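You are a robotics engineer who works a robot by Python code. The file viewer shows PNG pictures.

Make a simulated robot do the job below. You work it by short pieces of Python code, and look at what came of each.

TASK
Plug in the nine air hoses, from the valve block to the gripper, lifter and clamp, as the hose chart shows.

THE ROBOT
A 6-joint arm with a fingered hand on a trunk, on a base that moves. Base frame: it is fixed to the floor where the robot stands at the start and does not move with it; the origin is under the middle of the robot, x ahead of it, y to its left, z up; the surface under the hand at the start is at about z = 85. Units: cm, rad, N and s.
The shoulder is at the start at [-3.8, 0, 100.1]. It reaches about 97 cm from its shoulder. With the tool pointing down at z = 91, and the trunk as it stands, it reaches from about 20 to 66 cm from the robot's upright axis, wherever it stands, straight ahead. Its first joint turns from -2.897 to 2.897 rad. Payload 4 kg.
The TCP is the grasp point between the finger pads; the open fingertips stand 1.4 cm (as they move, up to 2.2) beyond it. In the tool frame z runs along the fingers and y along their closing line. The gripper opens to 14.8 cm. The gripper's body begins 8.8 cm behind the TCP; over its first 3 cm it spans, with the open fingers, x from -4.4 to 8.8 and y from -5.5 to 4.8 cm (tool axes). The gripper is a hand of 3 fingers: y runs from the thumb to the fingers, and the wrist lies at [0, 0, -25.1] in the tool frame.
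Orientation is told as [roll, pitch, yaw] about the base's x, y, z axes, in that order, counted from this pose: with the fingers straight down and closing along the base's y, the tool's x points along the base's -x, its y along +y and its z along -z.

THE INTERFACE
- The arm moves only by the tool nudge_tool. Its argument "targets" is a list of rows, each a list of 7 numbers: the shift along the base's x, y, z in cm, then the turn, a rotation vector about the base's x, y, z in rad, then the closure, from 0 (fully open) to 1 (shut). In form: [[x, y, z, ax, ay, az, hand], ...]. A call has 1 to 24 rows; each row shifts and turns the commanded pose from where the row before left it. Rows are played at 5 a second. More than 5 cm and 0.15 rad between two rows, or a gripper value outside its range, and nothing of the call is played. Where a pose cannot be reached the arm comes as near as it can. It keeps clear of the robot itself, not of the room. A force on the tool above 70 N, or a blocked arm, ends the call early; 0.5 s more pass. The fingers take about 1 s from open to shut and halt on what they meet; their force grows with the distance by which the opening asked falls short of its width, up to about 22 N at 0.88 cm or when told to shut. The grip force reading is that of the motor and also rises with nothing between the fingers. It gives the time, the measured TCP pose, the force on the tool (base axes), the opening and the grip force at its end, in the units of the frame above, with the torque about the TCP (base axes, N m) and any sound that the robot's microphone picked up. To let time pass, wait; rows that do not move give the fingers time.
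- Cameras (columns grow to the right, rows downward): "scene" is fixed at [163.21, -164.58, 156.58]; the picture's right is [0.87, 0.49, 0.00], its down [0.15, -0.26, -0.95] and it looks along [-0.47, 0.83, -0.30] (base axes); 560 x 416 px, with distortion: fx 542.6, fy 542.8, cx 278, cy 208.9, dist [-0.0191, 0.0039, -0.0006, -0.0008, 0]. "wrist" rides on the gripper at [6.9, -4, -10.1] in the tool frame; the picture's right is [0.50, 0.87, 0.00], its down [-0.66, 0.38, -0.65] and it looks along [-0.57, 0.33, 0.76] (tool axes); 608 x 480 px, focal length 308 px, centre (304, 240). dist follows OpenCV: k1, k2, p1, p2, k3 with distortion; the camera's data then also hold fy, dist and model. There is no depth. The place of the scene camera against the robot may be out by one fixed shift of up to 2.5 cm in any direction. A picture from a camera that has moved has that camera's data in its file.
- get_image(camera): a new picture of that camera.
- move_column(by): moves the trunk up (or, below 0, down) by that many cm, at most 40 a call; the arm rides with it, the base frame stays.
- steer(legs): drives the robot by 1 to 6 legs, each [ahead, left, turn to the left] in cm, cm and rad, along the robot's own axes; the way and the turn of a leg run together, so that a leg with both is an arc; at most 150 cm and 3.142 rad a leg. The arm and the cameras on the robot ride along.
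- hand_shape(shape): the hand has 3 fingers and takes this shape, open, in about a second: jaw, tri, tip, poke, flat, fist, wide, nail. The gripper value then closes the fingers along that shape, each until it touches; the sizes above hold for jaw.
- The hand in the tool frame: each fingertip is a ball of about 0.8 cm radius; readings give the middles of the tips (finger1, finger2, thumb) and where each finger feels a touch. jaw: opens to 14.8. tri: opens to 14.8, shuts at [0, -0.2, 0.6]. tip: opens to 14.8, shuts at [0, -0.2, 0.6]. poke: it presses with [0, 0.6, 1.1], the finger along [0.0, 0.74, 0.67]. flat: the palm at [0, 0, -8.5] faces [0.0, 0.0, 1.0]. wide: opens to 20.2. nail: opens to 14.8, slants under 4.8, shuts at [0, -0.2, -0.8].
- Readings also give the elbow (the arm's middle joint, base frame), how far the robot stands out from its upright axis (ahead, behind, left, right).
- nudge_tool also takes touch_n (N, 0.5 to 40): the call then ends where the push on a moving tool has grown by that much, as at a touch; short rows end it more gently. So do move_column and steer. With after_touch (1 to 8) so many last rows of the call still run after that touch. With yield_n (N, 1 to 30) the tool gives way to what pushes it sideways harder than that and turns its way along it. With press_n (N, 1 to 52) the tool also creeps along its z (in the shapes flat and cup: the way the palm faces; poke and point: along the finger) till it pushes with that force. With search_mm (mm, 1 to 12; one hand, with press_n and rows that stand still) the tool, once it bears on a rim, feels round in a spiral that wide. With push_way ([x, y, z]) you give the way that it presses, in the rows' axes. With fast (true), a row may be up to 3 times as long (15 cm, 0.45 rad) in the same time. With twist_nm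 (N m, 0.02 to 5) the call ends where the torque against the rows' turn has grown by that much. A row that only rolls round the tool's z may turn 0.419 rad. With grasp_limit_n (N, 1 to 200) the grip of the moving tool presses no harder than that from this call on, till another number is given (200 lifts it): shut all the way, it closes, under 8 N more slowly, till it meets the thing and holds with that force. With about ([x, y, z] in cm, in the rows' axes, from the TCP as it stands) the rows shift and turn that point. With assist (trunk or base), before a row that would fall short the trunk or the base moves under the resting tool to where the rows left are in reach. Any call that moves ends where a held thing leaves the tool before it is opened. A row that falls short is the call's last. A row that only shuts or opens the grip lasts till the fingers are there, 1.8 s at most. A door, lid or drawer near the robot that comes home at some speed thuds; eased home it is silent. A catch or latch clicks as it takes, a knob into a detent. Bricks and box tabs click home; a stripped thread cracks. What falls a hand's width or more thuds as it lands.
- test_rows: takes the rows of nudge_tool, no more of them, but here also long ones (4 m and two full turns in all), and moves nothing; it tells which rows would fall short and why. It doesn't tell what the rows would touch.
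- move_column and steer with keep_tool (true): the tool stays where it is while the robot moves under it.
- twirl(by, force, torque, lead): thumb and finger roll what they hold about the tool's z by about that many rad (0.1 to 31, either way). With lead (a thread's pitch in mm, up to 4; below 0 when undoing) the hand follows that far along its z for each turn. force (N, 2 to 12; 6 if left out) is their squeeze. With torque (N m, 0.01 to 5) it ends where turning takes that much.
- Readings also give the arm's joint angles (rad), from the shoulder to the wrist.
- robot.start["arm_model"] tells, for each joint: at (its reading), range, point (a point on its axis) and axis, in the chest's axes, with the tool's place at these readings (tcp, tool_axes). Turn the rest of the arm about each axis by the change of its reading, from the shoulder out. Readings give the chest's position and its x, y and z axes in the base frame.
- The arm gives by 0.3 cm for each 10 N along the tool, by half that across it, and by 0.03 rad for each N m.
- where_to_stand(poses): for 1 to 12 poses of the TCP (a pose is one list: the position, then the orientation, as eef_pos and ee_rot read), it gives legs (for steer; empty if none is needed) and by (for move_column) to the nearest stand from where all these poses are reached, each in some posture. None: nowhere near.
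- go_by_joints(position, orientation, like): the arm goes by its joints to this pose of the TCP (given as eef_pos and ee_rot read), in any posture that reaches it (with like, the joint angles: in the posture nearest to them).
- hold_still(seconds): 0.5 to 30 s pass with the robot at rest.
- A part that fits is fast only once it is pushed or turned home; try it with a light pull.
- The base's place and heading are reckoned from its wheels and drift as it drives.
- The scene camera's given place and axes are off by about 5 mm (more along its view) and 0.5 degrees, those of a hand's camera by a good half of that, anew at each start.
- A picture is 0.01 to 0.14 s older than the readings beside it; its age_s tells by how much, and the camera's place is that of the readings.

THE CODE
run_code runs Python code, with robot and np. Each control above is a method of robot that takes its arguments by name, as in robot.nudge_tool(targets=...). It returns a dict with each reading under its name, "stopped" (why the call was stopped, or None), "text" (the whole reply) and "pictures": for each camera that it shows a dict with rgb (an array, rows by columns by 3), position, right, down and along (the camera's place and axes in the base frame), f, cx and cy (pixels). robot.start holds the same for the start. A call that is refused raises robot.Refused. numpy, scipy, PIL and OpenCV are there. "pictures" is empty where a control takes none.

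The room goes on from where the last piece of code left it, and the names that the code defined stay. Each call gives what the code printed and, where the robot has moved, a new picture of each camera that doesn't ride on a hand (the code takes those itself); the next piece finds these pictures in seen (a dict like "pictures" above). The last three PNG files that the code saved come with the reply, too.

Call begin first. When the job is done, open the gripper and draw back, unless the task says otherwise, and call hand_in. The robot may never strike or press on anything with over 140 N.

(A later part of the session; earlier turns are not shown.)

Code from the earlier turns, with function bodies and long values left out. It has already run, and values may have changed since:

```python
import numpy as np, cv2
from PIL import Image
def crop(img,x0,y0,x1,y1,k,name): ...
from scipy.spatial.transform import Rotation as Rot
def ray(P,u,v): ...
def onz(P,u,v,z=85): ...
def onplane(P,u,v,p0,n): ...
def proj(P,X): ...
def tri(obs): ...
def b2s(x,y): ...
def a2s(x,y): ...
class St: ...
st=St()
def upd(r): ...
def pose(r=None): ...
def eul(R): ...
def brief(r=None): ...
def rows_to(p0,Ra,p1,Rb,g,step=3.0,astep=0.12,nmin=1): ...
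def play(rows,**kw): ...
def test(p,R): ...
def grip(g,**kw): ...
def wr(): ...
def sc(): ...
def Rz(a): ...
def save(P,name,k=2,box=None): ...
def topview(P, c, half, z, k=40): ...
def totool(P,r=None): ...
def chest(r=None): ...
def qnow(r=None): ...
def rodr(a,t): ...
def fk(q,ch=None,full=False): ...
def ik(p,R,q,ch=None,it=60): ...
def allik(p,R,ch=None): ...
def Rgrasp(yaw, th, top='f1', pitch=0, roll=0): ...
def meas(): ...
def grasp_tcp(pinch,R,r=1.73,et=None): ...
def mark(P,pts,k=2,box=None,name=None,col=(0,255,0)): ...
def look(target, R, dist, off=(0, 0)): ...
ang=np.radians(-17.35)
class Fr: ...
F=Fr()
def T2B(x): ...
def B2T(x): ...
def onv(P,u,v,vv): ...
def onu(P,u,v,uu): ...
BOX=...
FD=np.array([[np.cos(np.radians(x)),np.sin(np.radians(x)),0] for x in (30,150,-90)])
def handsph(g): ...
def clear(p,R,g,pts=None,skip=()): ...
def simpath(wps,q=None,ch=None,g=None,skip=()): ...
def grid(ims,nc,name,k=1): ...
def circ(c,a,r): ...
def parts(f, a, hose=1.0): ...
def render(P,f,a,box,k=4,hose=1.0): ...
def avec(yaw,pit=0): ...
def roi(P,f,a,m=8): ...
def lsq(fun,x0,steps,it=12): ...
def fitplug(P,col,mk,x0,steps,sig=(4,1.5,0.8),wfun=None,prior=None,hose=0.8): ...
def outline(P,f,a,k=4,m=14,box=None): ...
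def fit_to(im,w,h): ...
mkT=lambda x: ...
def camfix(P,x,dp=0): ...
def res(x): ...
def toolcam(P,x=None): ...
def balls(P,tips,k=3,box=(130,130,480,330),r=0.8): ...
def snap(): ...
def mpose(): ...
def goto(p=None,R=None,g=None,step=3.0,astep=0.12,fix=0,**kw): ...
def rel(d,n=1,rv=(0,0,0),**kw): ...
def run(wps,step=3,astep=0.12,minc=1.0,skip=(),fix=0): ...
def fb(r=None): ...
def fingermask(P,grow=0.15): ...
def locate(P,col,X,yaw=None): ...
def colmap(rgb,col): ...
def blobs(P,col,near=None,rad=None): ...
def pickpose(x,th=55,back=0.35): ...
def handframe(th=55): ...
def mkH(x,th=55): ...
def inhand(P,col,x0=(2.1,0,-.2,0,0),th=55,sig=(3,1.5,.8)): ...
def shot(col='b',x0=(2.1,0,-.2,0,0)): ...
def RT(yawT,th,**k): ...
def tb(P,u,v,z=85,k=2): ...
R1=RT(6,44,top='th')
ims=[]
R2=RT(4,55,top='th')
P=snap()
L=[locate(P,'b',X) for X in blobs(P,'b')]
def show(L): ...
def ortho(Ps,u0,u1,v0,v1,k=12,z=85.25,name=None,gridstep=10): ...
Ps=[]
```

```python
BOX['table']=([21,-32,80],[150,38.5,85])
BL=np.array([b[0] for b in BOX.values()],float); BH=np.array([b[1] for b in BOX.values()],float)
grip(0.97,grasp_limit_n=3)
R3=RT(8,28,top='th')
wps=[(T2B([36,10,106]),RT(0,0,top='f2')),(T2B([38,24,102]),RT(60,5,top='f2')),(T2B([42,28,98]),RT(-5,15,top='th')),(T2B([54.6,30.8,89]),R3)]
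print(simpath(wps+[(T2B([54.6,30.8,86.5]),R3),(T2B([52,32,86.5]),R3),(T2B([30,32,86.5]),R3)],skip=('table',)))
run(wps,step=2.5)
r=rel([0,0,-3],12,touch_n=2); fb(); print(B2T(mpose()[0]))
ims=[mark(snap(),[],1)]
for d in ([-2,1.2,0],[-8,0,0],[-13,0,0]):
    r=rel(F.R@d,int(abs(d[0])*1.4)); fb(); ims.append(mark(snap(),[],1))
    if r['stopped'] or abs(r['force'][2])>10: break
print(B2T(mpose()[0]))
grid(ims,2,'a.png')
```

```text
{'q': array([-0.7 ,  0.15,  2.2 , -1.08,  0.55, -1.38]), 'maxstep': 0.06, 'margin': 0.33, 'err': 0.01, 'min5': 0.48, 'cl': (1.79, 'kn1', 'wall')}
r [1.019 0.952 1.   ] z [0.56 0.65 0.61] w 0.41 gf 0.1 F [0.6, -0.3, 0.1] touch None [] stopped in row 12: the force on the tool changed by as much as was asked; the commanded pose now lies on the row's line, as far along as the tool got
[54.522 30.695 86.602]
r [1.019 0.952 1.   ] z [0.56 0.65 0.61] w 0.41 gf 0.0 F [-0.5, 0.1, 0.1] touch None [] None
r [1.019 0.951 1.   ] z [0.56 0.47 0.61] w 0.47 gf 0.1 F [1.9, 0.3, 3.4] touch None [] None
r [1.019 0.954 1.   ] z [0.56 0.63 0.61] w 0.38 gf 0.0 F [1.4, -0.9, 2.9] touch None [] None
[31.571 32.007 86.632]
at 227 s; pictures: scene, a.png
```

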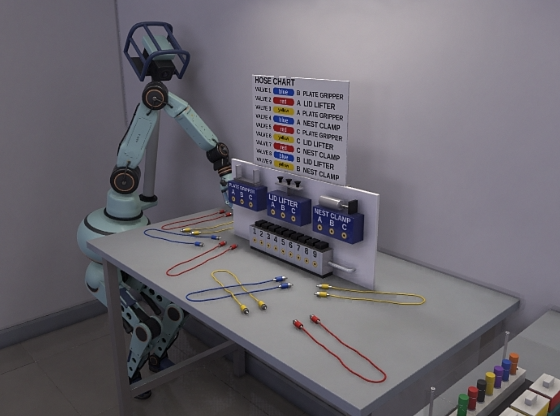

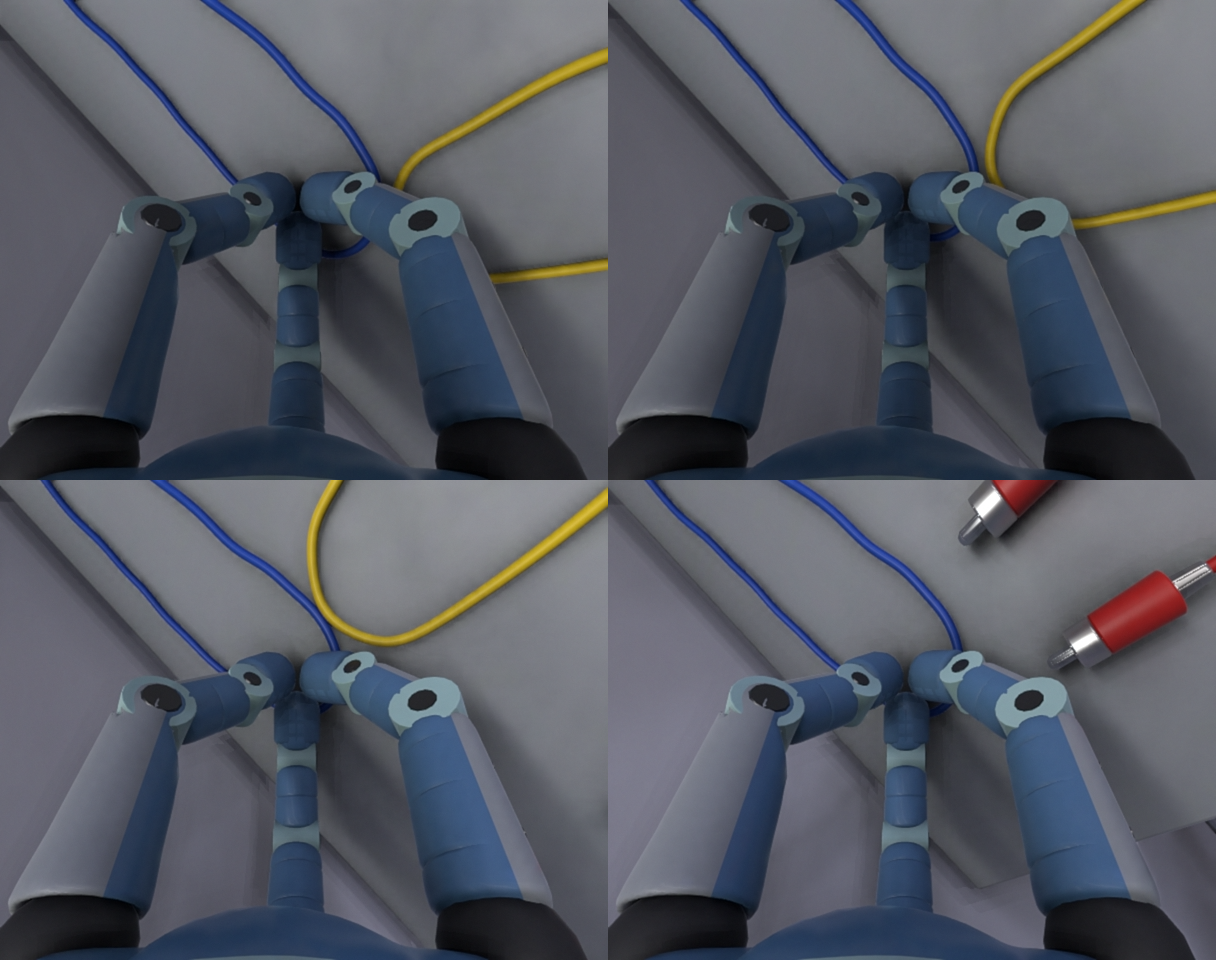

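```python
ETS={'f1':FD[0],'f2':FD[1],'th':FD[2]}; SIDE={'f1':(1,2),'f2':(0,2),'th':(0,1)}
class G: th=55; top='f1'; col='b'; x=np.array([2.1,0,-.2,0,0]); rev=False
def handframe():
    B=Rgrasp(0,np.radians(G.th),G.top).T
    if G.rev: B=B@np.diag([-1,-1,1.])
    return -ETS[G.top]*0.75+np.array([0,0,0.55]),B
def mkH(x):
    o,B=handframe(); a=B@avec(x[3],x[4]); c=o+B@np.array([0,x[1],x[2]])
    return c+a*x[0],a
def inhand(P,x0=None,sig=(3,1.5,.8)):
    Q=toolcam(P); fm=fingermask(P,0.05); x0=G.x if x0 is None else x0
    o,B=handframe(); i,j=SIDE[G.top]; lat=0.5*np.dot((P['tips'][i]+P['tips'][j])/2-o,B[:,1])
    x,e=fitplug(Q,G.col,mkH,x0,[.03,.03,.03,.02,.02],sig=sig,wfun=fm,prior=lambda x:np.array([(x[1]-lat)/0.05,x[3]/0.08]),hose=0.6)
    return x,e
BX=(235,135,365,275)
ims=[]
def shot(upd_=True):
    P=snap(); x,e=inhand(P); print('   inhand',x,round(e,3)); ims.append(outline(toolcam(P),*mkH(x),k=3,box=BX))
    if upd_: G.x=x
    return P
def pickpose(x,th=55,top='f1',rev=False,back=0.35):
    Rg=Rgrasp(x[2]+(np.pi if rev else 0),np.radians(th),top); pinch=np.array([x[0],x[1],85.85])-avec(x[2])*back
    return grasp_tcp(pinch,Rg,1.5,ETS[top]),Rg
def hover(x,col,th=55,top='f1',rev=False,via=(),h=5,go=0.6,minc=1.0):
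    pg,Rg=pickpose(x,th,top,rev)
    if st.g!=go: grip(go)
    run(list(via)+[(pg+[0,0,h],Rg)],minc=minc)
    P=snap(); x2,e=locate(P,col,x[:2],x[2]); show([(x2,e)])
    ims.append(outline(P,*mkT(x2),k=3,box=cbox(P,mkT(x2)[0])))
    return x2,e
def cbox(P,X,w=130,h=140):
    u,v=proj(P,X)[0]; x0=int(np.clip(u-w/2,0,608-w)); y0=int(np.clip(v-h/2,0,480-h)); return (x0,y0,x0+w,y0+h)
def pick(x,col,th=55,top='f1',rev=False,lim=5.5,back=0.35,gh=1.0):
    G.th,G.top,G.col,G.rev=th,top,col,rev; G.x=np.array([1.75+back,0,-.2,0,0])
    pg,Rg=pickpose(x,th,top,rev,back)
    grip(0.82,grasp_limit_n=2)
    run([(pg+[0,0,1.6],Rg)],fix=1,minc=0.3,skip=('table',))
    r=rel([0,0,-2.1],7,touch_n=1.5); dz=(mpose()[0]-pg); print('touch at',dz); 
    assert r['stopped'] and dz[2]<0.55,'bad touch'
    st.g=0.885; r=rel([0,0,0],1); fb()
    r=rel([0,0,-0.7],7,touch_n=5); print('low',mpose()[0]-pg); shot()
    r=grip(gh,grasp_limit_n=lim); fb()
    r=rel([0,0,2.0],4); fb(); shot()
    assert r['gripper_width']>1.1 and r['finger_force']>2,'no hold'
rel([0,0,5],3)
x=np.r_[T2B([58.5,29,0])[:2],ang]
x,e=hover(x,'b',50,'th')
P=snap(); L=[locate(P,'b',X) for X in blobs(P,'b')]; show(L); mark(P,[],name='a.png');
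```

```text
T [59.44 30.21] yawT 0.4 e 0.022
T [59.43 30.2 ] yawT 0.3 e 0.023
T [57.38 34.77] yawT -0.8 e 0.028
at 232 s; pictures: scene, a.png
```

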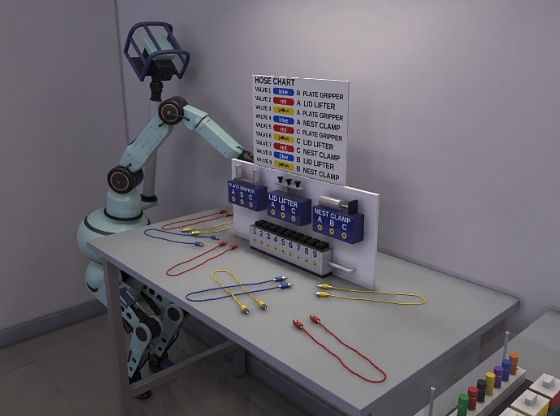

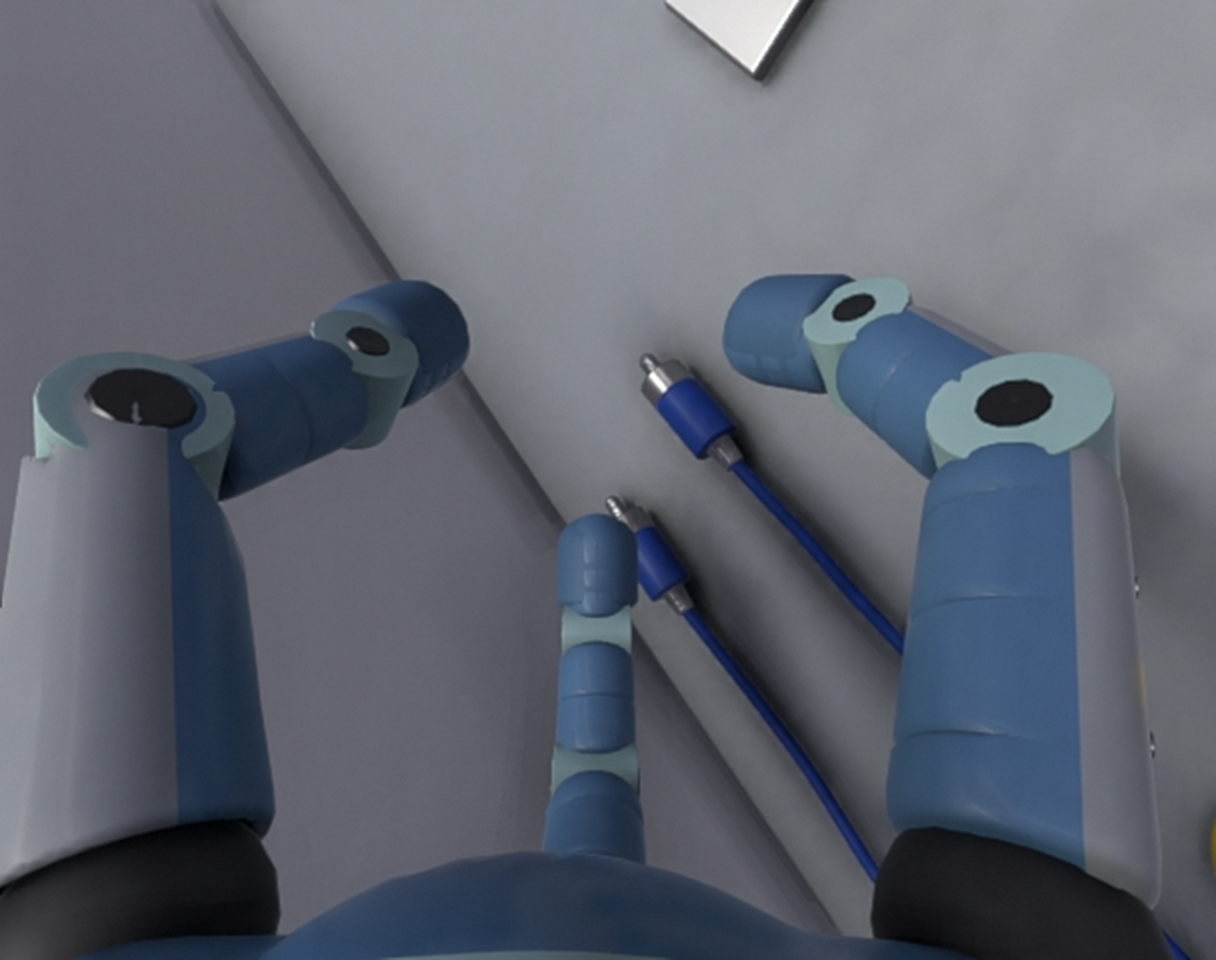

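```python
ims=[]
pick(x,'b',47,'th')
Rc=pose()[1]
wps=[(T2B([52,29,96]),Rc),(T2B([44,26,100]),Rc),(T2B([43,5,100]),RT(-20,47,top='th')),(T2B([43,-22,98]),RT(-35,47,top='th'))]
print(simpath(wps))
for w_ in wps[:2]:
    run([w_],step=2); fb(); shot()
grid(ims,4,'a.png')
S=sc(); save(S,'c.png',6,(110,130,290,290))
```

```text
touch at [-0.263 -0.005  0.077]
r [1.573 1.714 1.72 ] z [0.49 0.48 0.47] w 2.09 gf 2.3 F [0.3, -0.1, 0.6] touch [[0.75, 0.92, 0.66], [-0.77, 0.98, 0.69], None] [] None
low [-0.298  0.042 -0.231]
   inhand [2.427 0.021 0.047 0.004 0.008] 0.011
r [1.406 1.561 1.191] z [0.42 0.45 0.38] w 1.79 gf 5.6 F [-0.1, 0.4, 0.1] touch [[0.66, 0.52, 0.48], [-0.85, 0.67, 0.58], None] [] None
r [1.406 1.561 1.191] z [0.42 0.45 0.38] w 1.79 gf 5.9 F [-0.2, -0.1, 0.3] touch [[0.69, 0.52, 0.45], [-0.84, 0.57, 0.48], None] [] None
   inhand [ 2.463  0.02   0.115 -0.007  0.036] 0.02
{'q': array([ 0.69, -0.1 ,  2.3 , -1.61,  0.08, -1.28]), 'maxstep': 0.05, 'margin': 0.2, 'err': 0.0, 'min5': 0.08, 'cl': (2.97, 'tip0', 'table')}
r [1.406 1.561 1.191] z [0.42 0.45 0.38] w 1.79 gf 5.0 F [0.1, 0.1, 0.0] touch [[0.63, 0.51, 0.55], [-0.91, 0.6, 0.52], None] [] None
   inhand [ 2.489  0.018  0.065 -0.014  0.072] 0.016
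r [1.406 1.561 1.191] z [0.42 0.45 0.38] w 1.79 gf 5.3 F [0.3, -0.2, -0.4] touch [[0.61, 0.54, 0.54], [-0.76, 0.65, 0.47], None] [] None
   inhand [ 2.514  0.009  0.015 -0.005  0.088] 0.187
at 245 s; pictures: scene, a.png, c.png
```

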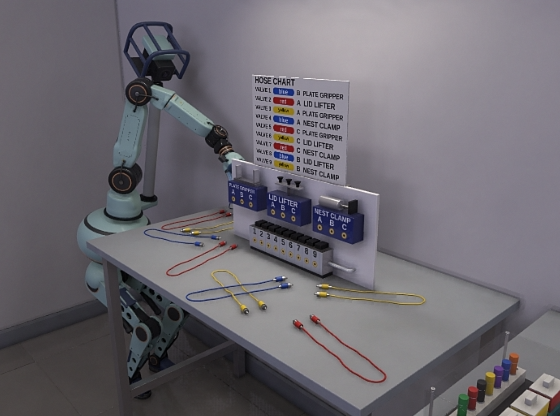

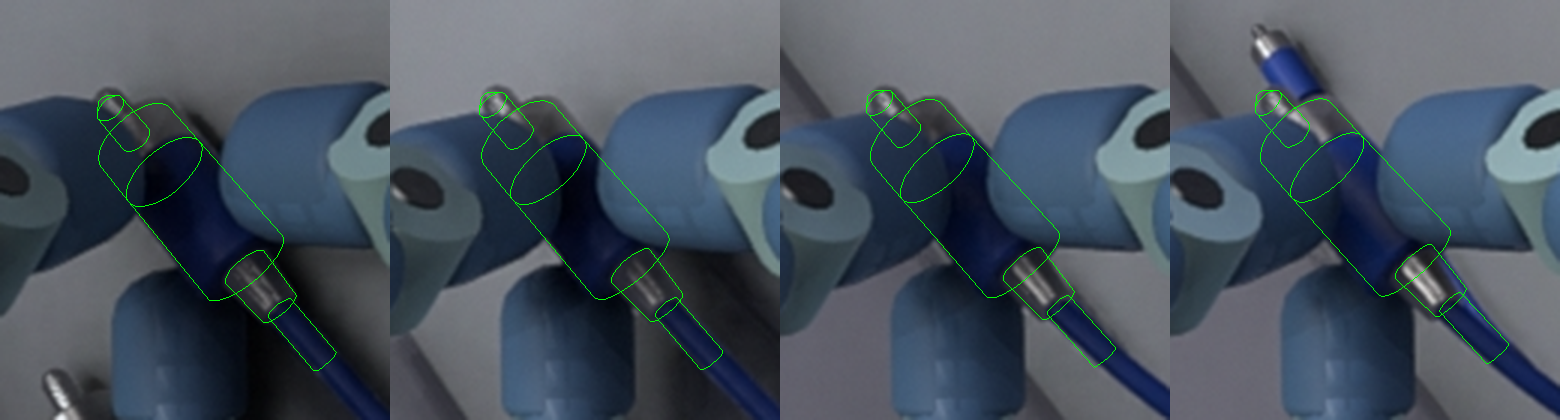

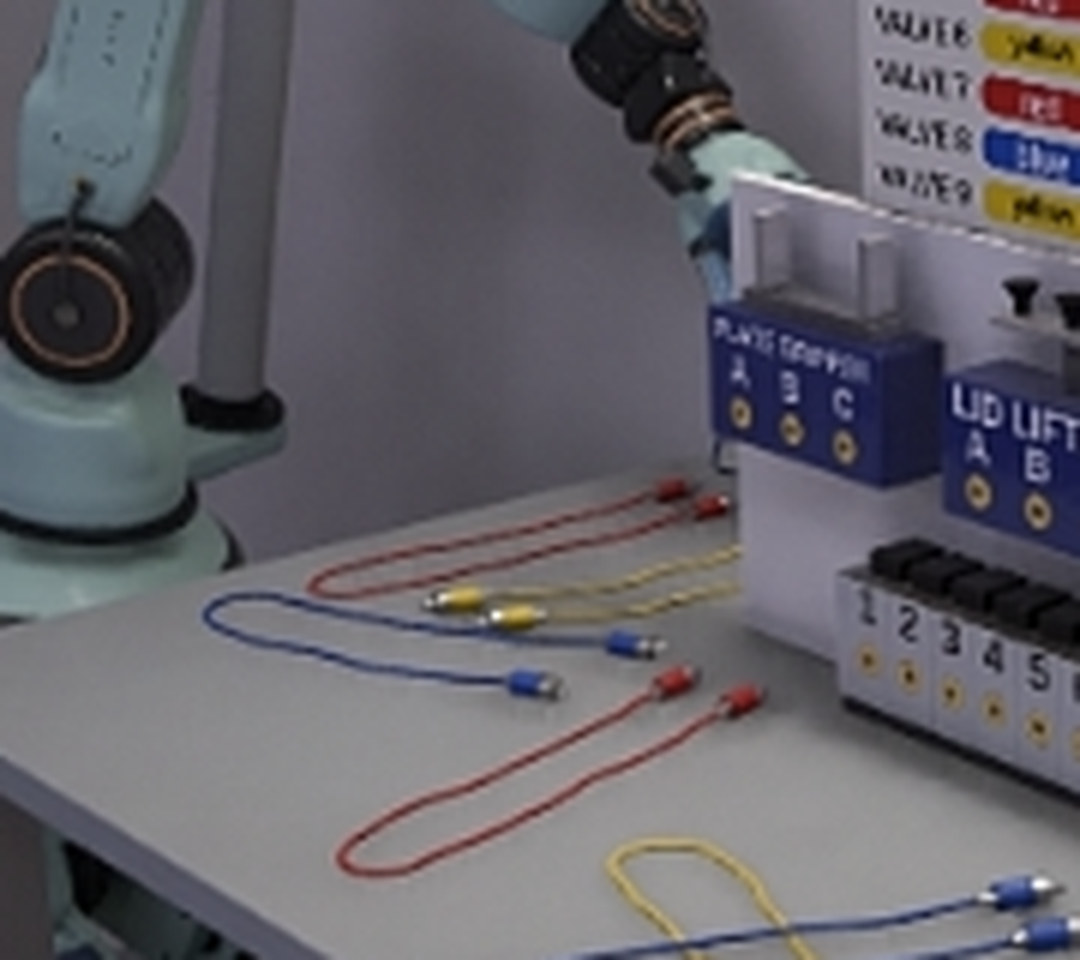

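```python
ims=[]
for w_ in [(T2B([43,5,104]),RT(-20,47,top='th')),(T2B([43,-12,102]),RT(-35,47,top='th')),(T2B([44,-24,98]),RT(-35,42,top='th'))]:
    run([w_],step=2); fb(); shot()
    S=sc(); 
grid(ims,4,'a.png')
save(S,'c.png',6,(90,130,290,290))
```

```text
r [1.406 1.561 1.191] z [0.42 0.45 0.38] w 1.79 gf 6.3 F [-0.5, -0.5, -0.4] touch [[0.77, 0.48, 0.49], [-0.88, 0.71, 0.47], None] [] None
   inhand [ 2.47   0.003  0.119 -0.051  0.068] 0.042
r [1.28  1.561 1.191] z [0.41 0.45 0.38] w 1.79 gf 5.9 F [0.3, -0.2, -0.4] touch [[0.56, 0.49, 0.52], [-0.75, 0.7, 0.6], None] [] None
   inhand [ 2.434  0.012  0.199 -0.091  0.06 ] 0.136
r [1.28  1.561 1.191] z [0.41 0.45 0.38] w 1.79 gf 5.4 F [0.7, -0.8, 0.3] touch [[0.53, 0.53, 0.45], [-0.79, 0.72, 0.58], None] [] None
   inhand [ 2.478  0.027  0.048 -0.069  0.12 ] 0.049
at 253 s; pictures: scene, a.png, c.png
```

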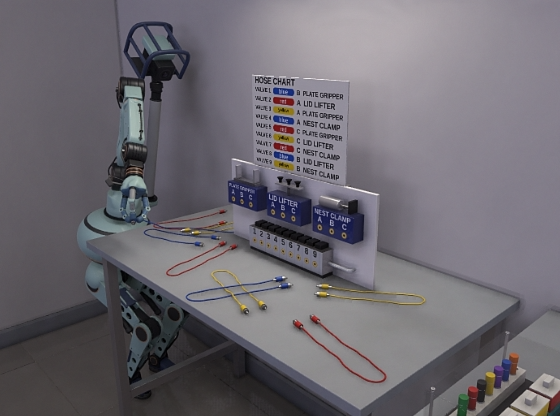

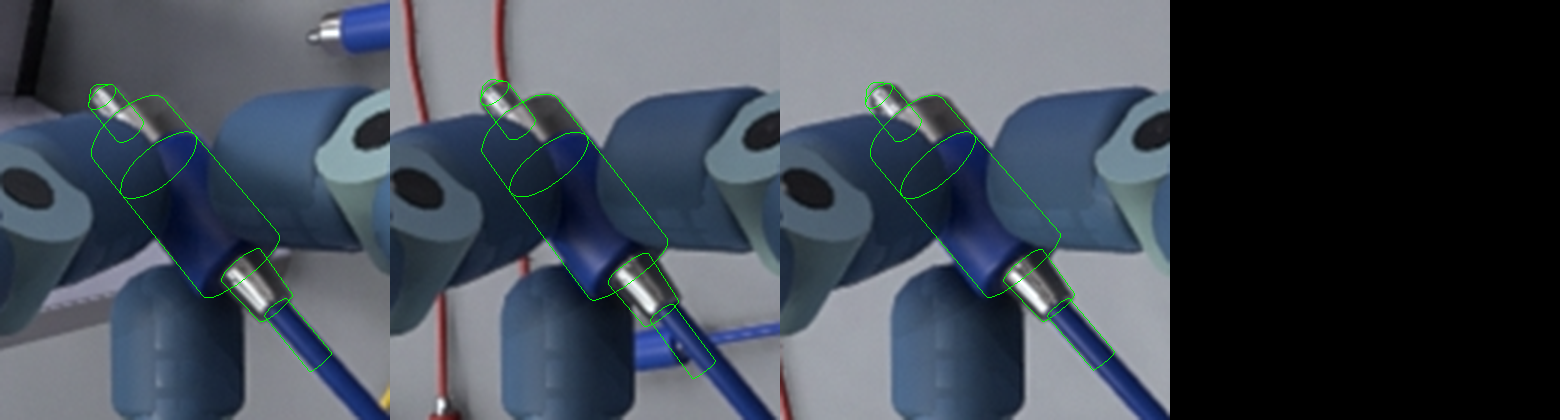

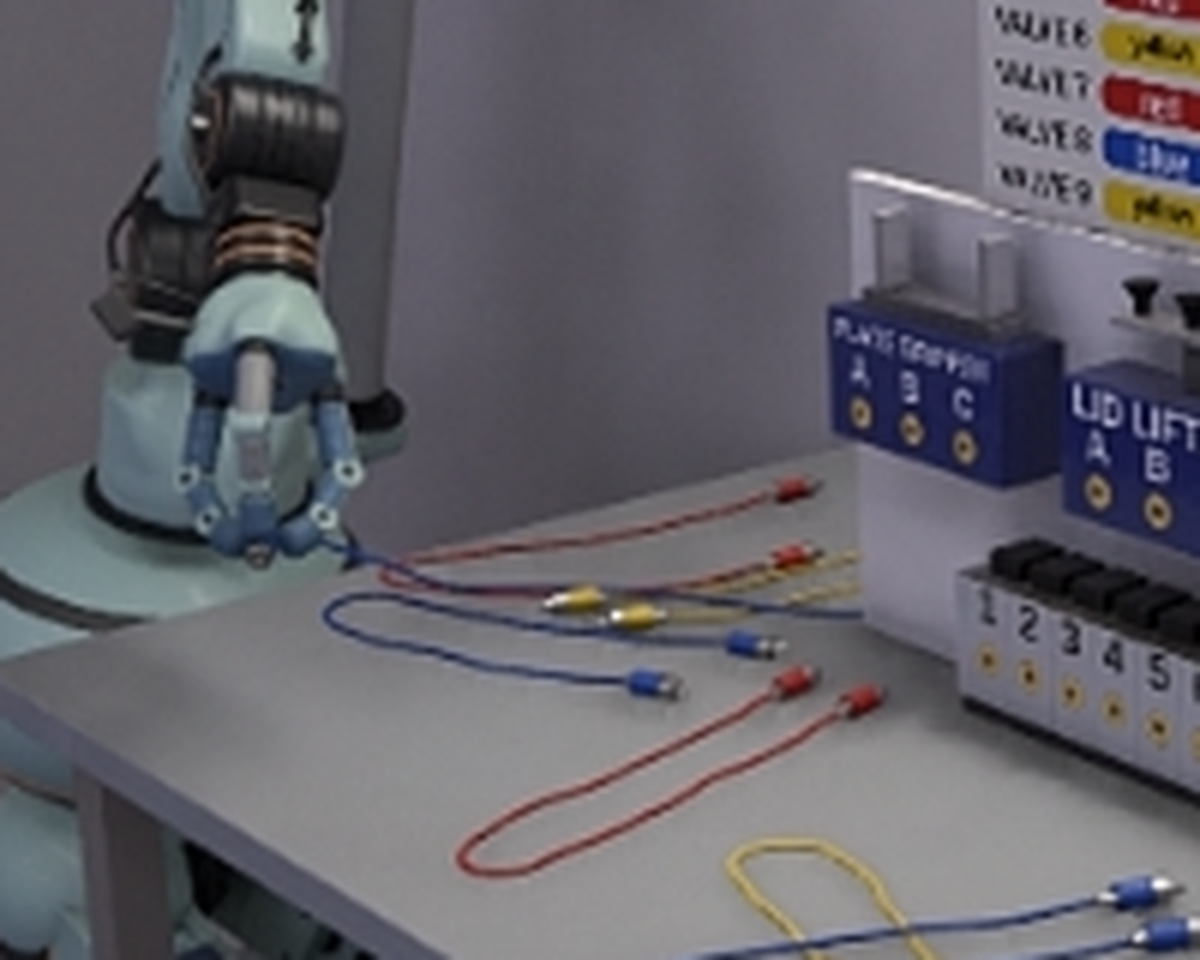

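```python
def place(pT,yawT,via=(),step=2):
    R=RT(yawT+(180 if G.rev else 0),G.th,top=G.top)
    p=grasp_tcp(T2B([pT[0],pT[1],85.85]),R,1.5,ETS[G.top])
    run(list(via)+[(p+[0,0,1.5],R)],step=step,minc=0.5)
    r=rel([0,0,-2.0],7,touch_n=1.5); print('down',mpose()[0]-p)
    st.g=0.8; rel([0,0,0.15],1); rel([0,0,0],2); rel([0,0,6],3)
place((42,-25),-35)
def survey(pts,R=None):
    if st.g!=0: grip(0)
    Ps=[]
    for pT in pts:
        run([(T2B(pT),RT(0,-15,top='f2') if R is None else R)]); Ps.append(snap())
    return Ps
run([(T2B([40,-20,105]),RT(-20,15,top='th')),(T2B([38,-20,108]),RT(50,0,top='f2'))])
Ps=survey([[36,-20,110],[36,-2,110],[36,18,110]])
ortho(Ps,15,85,-38,42,name='a.png');
```

```text
Traceback (most recent call last):
  File "code37", line 8, in <module>
    place((42,-25),-35)
    ~~~~~^^^^^^^^^^^^^^
  File "code37", line 5, in place
    run(list(via)+[(p+[0,0,1.5],R)],step=step,minc=0.5)
    ~~~^^^^^^^^^^^^^^^^^^^^^^^^^^^^^^^^^^^^^^^^^^^^^^^^
  File "code16", line 21, in run
    assert sp['err']<0.3 and sp['margin']>0.02 and sp['maxstep']<0.7 and sp['cl'][0]>minc, sp
           ^^^^^^^^^^^^^^^^^^^^^^^^^^^^^^^^^^^^^^^^^^^^^^^^^^^^^^^^^^^^^^^^^^^^^^^^^^^^^^
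AssertionError: {'q': array([ 0.75,  0.14,  2.38, -3.04,  0.33,  0.12]), 'maxstep': 1.29, 'margin': -0.17, 'err': 0.0, 'min5': 0.03, 'cl': (1.81, 'tip0', 'table')}
at 253 s; pictures: none, as the robot has not moved
```

```python
def okp(sp,minc=1.0): return sp['err']<0.3 and sp['margin']>0.05 and sp['maxstep']<0.45 and sp['cl'][0]>minc
def slerp(Ra,Rb,t): return Rot.from_rotvec(Rot.from_matrix(Rb@Ra.T).as_rotvec()*t).as_matrix()@Ra
def plan(goal,then=(),minc=1.0,ntry=120,sp_=3,sr=0.35,lift=(0,6),seed=0):
    rng=np.random.default_rng(seed); p0,Ra=mpose(); p1,Rb=goal
    sp=simpath([goal]+list(then))
    if okp(sp,minc) and sp['maxstep']<0.3: return [goal]
    best=(1e9,None); n=0
    for i in range(ntry):
        k=1 if i<ntry//2 else 2; vs=[]; s_=min(1.5,0.4+i/30)
        for j in range(k):
            t=(j+1)/(k+1)+rng.normal()*0.1
            vs.append((p0+(p1-p0)*t+np.r_[rng.normal(size=2)*sp_*s_,rng.uniform(*lift)],Rot.from_rotvec(rng.normal(size=3)*sr*s_*[.6,.6,1]).as_matrix()@slerp(Ra,Rb,t)))
        sp2=simpath(vs+[goal]+list(then))
        if okp(sp2,minc):
            c=sp2['maxstep']*4+sum(np.linalg.norm(Rot.from_matrix(b[1]@a[1].T).as_rotvec()) for a,b in zip([(p0,Ra)]+vs,vs+[goal])); n+=1
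            if c<best[0]: best=(c,vs)
            if n>=5: break
    if best[1] is None:
        assert okp(sp,minc),('no plan',sp); return [goal]
    return best[1]+[goal]
def place(pT,yawT,via=(),step=2):
    R=RT(yawT+(180 if G.rev else 0),G.th,top=G.top)
    p=grasp_tcp(T2B([pT[0],pT[1],85.85]),R,1.5,ETS[G.top])
    if len(via): run(list(via),step=step)
    run(plan((p+[0,0,1.5],R),minc=0.5,sr=0.2),step=step,minc=0.5)
    r=rel([0,0,-2.0],7,touch_n=1.5); print('down',mpose()[0]-p)
    st.g=0.8; rel([0,0,0.15],1); rel([0,0,0],2); rel([0,0,6],3)
place((42,-25),-15)
def survey(pts,R=None):
    if st.g!=0: grip(0)
    Ps=[]
    for pT in pts:
        run([(T2B(pT),RT(0,-15,top='f2') if R is None else R)]); Ps.append(snap())
    return Ps
run([(T2B([40,-20,105]),RT(-10,15,top='th')),(T2B([38,-20,108]),RT(50,0,top='f2'))])
Ps=survey([[36,-20,110],[36,-2,110],[36,18,110]])
ortho(Ps,15,85,-38,42,name='a.png');
```

```text
down [ 0.132  0.071 -0.308]
Traceback (most recent call last):
  File "code38", line 36, in <module>
    run([(T2B([40,-20,105]),RT(-10,15,top='th')),(T2B([38,-20,108]),RT(50,0,top='f2'))])
    ~~~^^^^^^^^^^^^^^^^^^^^^^^^^^^^^^^^^^^^^^^^^^^^^^^^^^^^^^^^^^^^^^^^^^^^^^^^^^^^^^^^^
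  File "code16", line 21, in run
    assert sp['err']<0.3 and sp['margin']>0.02 and sp['maxstep']<0.7 and sp['cl'][0]>minc, sp
           ^^^^^^^^^^^^^^^^^^^^^^^^^^^^^^^^^^^^^^^^^^^^^^^^^^^^^^^^^^^^^^^^^^^^^^^^^^^^^^
AssertionError: {'q': array([ 0.85,  0.05,  1.56, -2.99, -1.4 ,  0.66]), 'maxstep': 0.33, 'margin': -0.13, 'err': 0.01, 'min5': 0.39, 'cl': (6.92, 'tip0', 'table')}
at 263 s; pictures: scene
```

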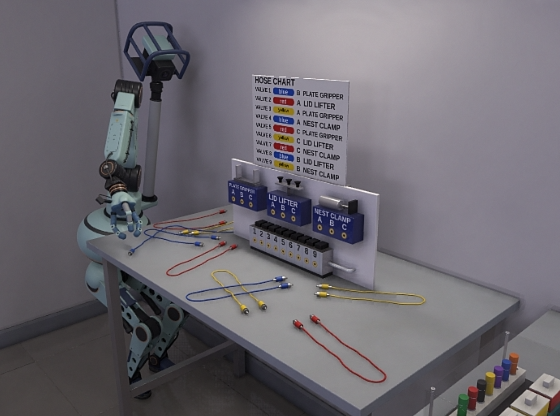

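```python
def simj(q1,q0=None,g=None):
    q0=qnow() if q0 is None else q0; cl=(99,); g=st.g if g is None else g
    for t in np.linspace(0,1,30):
        p,R,pts,_=fk(q0+(q1-q0)*t,None,True); cl=min(cl,clear(p,R,g,pts))
    return cl
def gj(p,R,pick_=None,minc=3):
    sols=allik(p,R); q0=qnow()
    if pick_: sols=[q for q in sols if pick_(q)]
    sols=sorted(sols,key=lambda q:np.abs(q-q0).sum()); assert sols,'no ik'
    q=sols[0]; cl=simj(q); assert cl[0]>minc,(cl,q)
    r=upd(robot.go_by_joints(position=[float(v) for v in p],orientation=[float(v) for v in eul(R)],like=[float(v) for v in np.insert(q,2,0)]))
    assert not r['stopped'],r['text']
    if np.abs(qnow()-q).max()>0.15: print('posture differs',qnow(),q)
    return cl
print(qnow())
rel([0,0,10],4)
print(gj(T2B([36,-20,110]),RT(0,-15,top='f2'),lambda q:q[4]>0)); brief()
Ps=survey([[36,-20,110],[36,-2,110],[36,18,110]])
ortho(Ps,15,85,-38,42,name='a.png');
```

```text
[ 0.963  0.068  2.337 -1.127 -0.449 -2.203]
(15.62, 'tip0', 'table')
t 267.1 p [28.29, -29.7, 110.0] rot [-0.138, 0.224, -0.846] F [0.1, 0.7, -0.4] w 2.89 gf 0.1 | None []
at 273 s; pictures: scene, a.png
```

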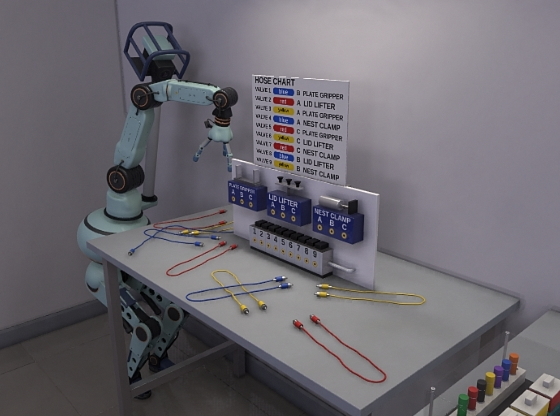

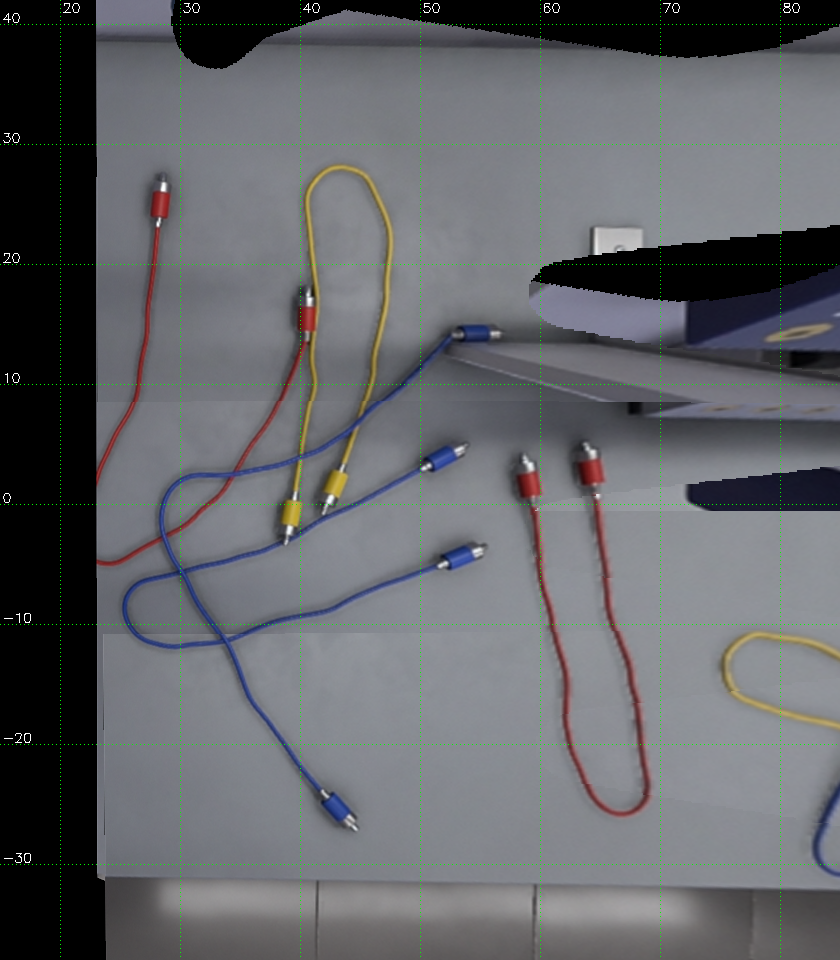

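```python
S=sc()
for p in [(0,358),(60,327),(100,306),(123,415),(238,375),(0,415)]: print(p,B2T(onz(S,*p,0)))
grip(0)
ims=[];FL=[]
for pT,yw in [([36,-22,118],-45),([10,-42,118],-90),([-22,-36,118],-150)]:
    R=RT(yw,5,top='f2')
    run([(T2B(pT),R)]); P=snap(); FL.append(P); ims.append(P['rgb'][::-1,::-1])
grid(ims,2,'a.png')
ortho(FL,-120,160,-220,20,k=4,z=0,name='b.png',gridstep=20);
```

```text
(0, 358) [-67.953 -48.413   0.   ]
(60, 327) [-77.968 -13.19    0.   ]
(100, 306) [-86.294  14.906   0.   ]
(123, 415) [ 15.075 -23.323   0.   ]
(238, 375) [26.247 31.842  0.   ]
(0, 415) [-21.2   -62.755   0.   ]
at 281 s; pictures: scene, a.png, b.png
```

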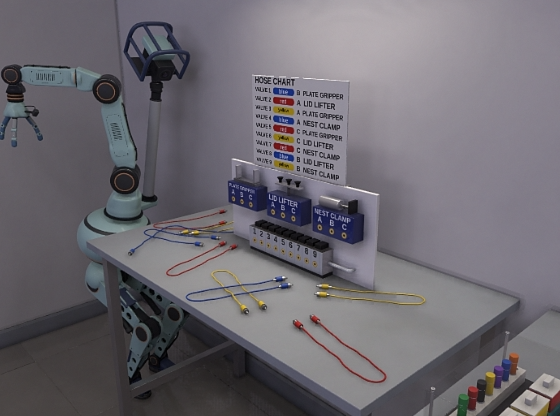

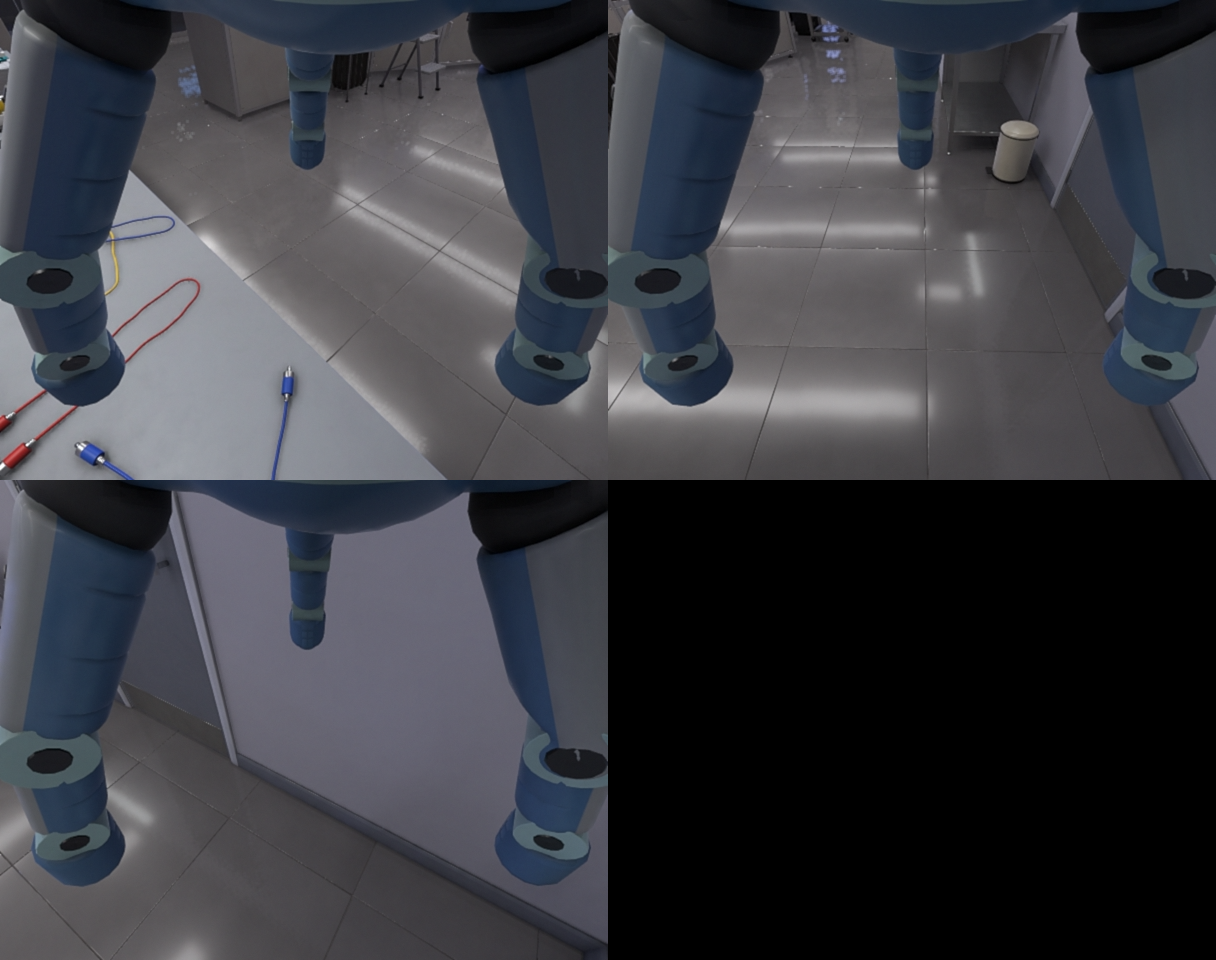

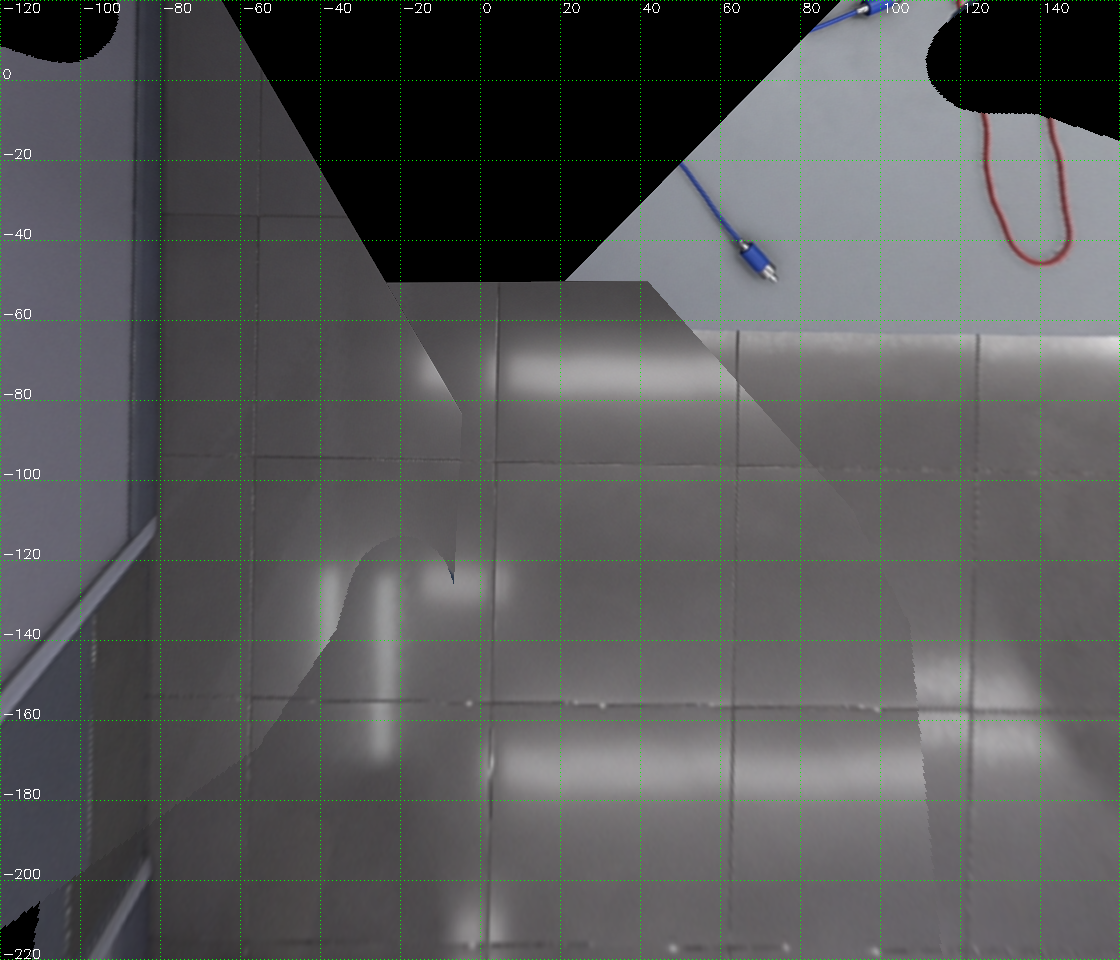

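```python
grip(0.8)
run([(T2B([10,-38,118]),RT(-90,5,top='f2')),(T2B([30,-16,118]),RT(-40,0,top='f2')),(np.array([33,0,118.]),Rgrasp(0,0,'f2'))])
def rpose():
    x,y,h=st.r['robot x, y, heading']; return np.array([x,y,0.]),h
def drive(uT,vT,hT=None,**kw):
    p,h=rpose(); d=Rz(-h)@(T2B([uT,vT,0])-p); 
    r=upd(robot.steer(legs=[[float(d[0]),float(d[1]),0.]],**kw))
    if hT is not None and not r['stopped']:
        p,h=rpose(); dh=(np.radians(hT)+np.arctan2(F.R[1,0],F.R[0,0])-h+np.pi)%(2*np.pi)-np.pi
        if abs(dh)>0.01: r=upd(robot.steer(legs=[[0.,0.,float(dh)]],**kw))
    p,h=rpose(); print('robot at T',B2T(p)[:2],np.degrees(h-np.arctan2(F.R[1,0],F.R[0,0])).round(1),r['stands out'],r['stopped'])
    assert not r['stopped']
drive(-26,-8); drive(-26,-82,90); 
S=sc(); save(S,'a.png',2)
drive(60,-82,90); brief()
```

```text
robot at T [-25.381  -8.129] 17.6 [30.9, 31.6, 35.6, 26.0] None
robot at T [-26.113 -80.866] 89.5 [30.9, 31.6, 35.6, 26.0] None
robot at T [ 60.639 -81.788] 89.9 [30.9, 31.6, 35.7, 26.0] None
t 310.2 p [59.69, -77.85, 118.16] rot [0.007, 0.003, -0.077] F [0.1, 0.1, -0.3] w 2.91 gf 0.1 | None []
at 310 s; pictures: scene, a.png
```

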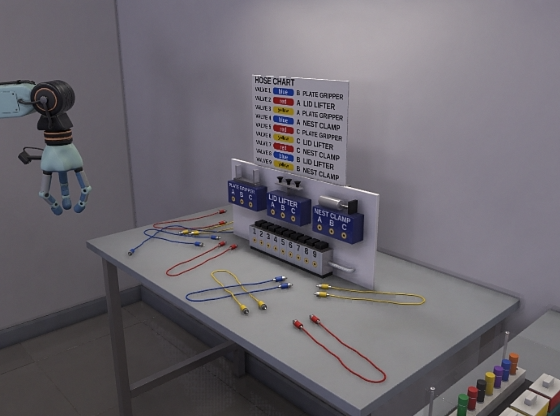

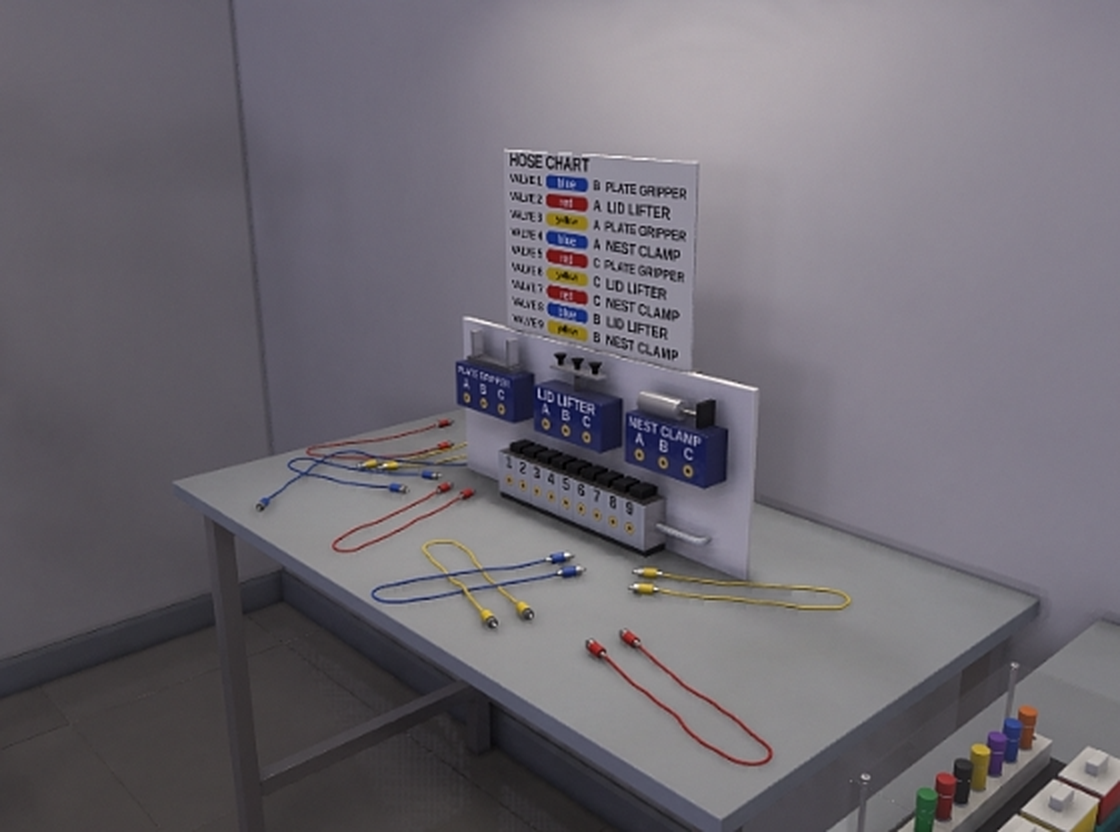

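```python
grip(0)
R=RT(80,55,top='f2'); p=T2B([72,-28,116])
print(gj(p,R)); print(qnow())
P=snap(); Image.fromarray(mark(P,[T2B([70.4+3.6*i,6.5,89.3]) for i in range(9)])[::-1,::-1]).save('a.png')
```

```text
(25.82, 'tip2', 'table')
[ 0.25  -0.185  1.866  0.278  0.316 -1.314]
at 314 s; pictures: scene, a.png
```

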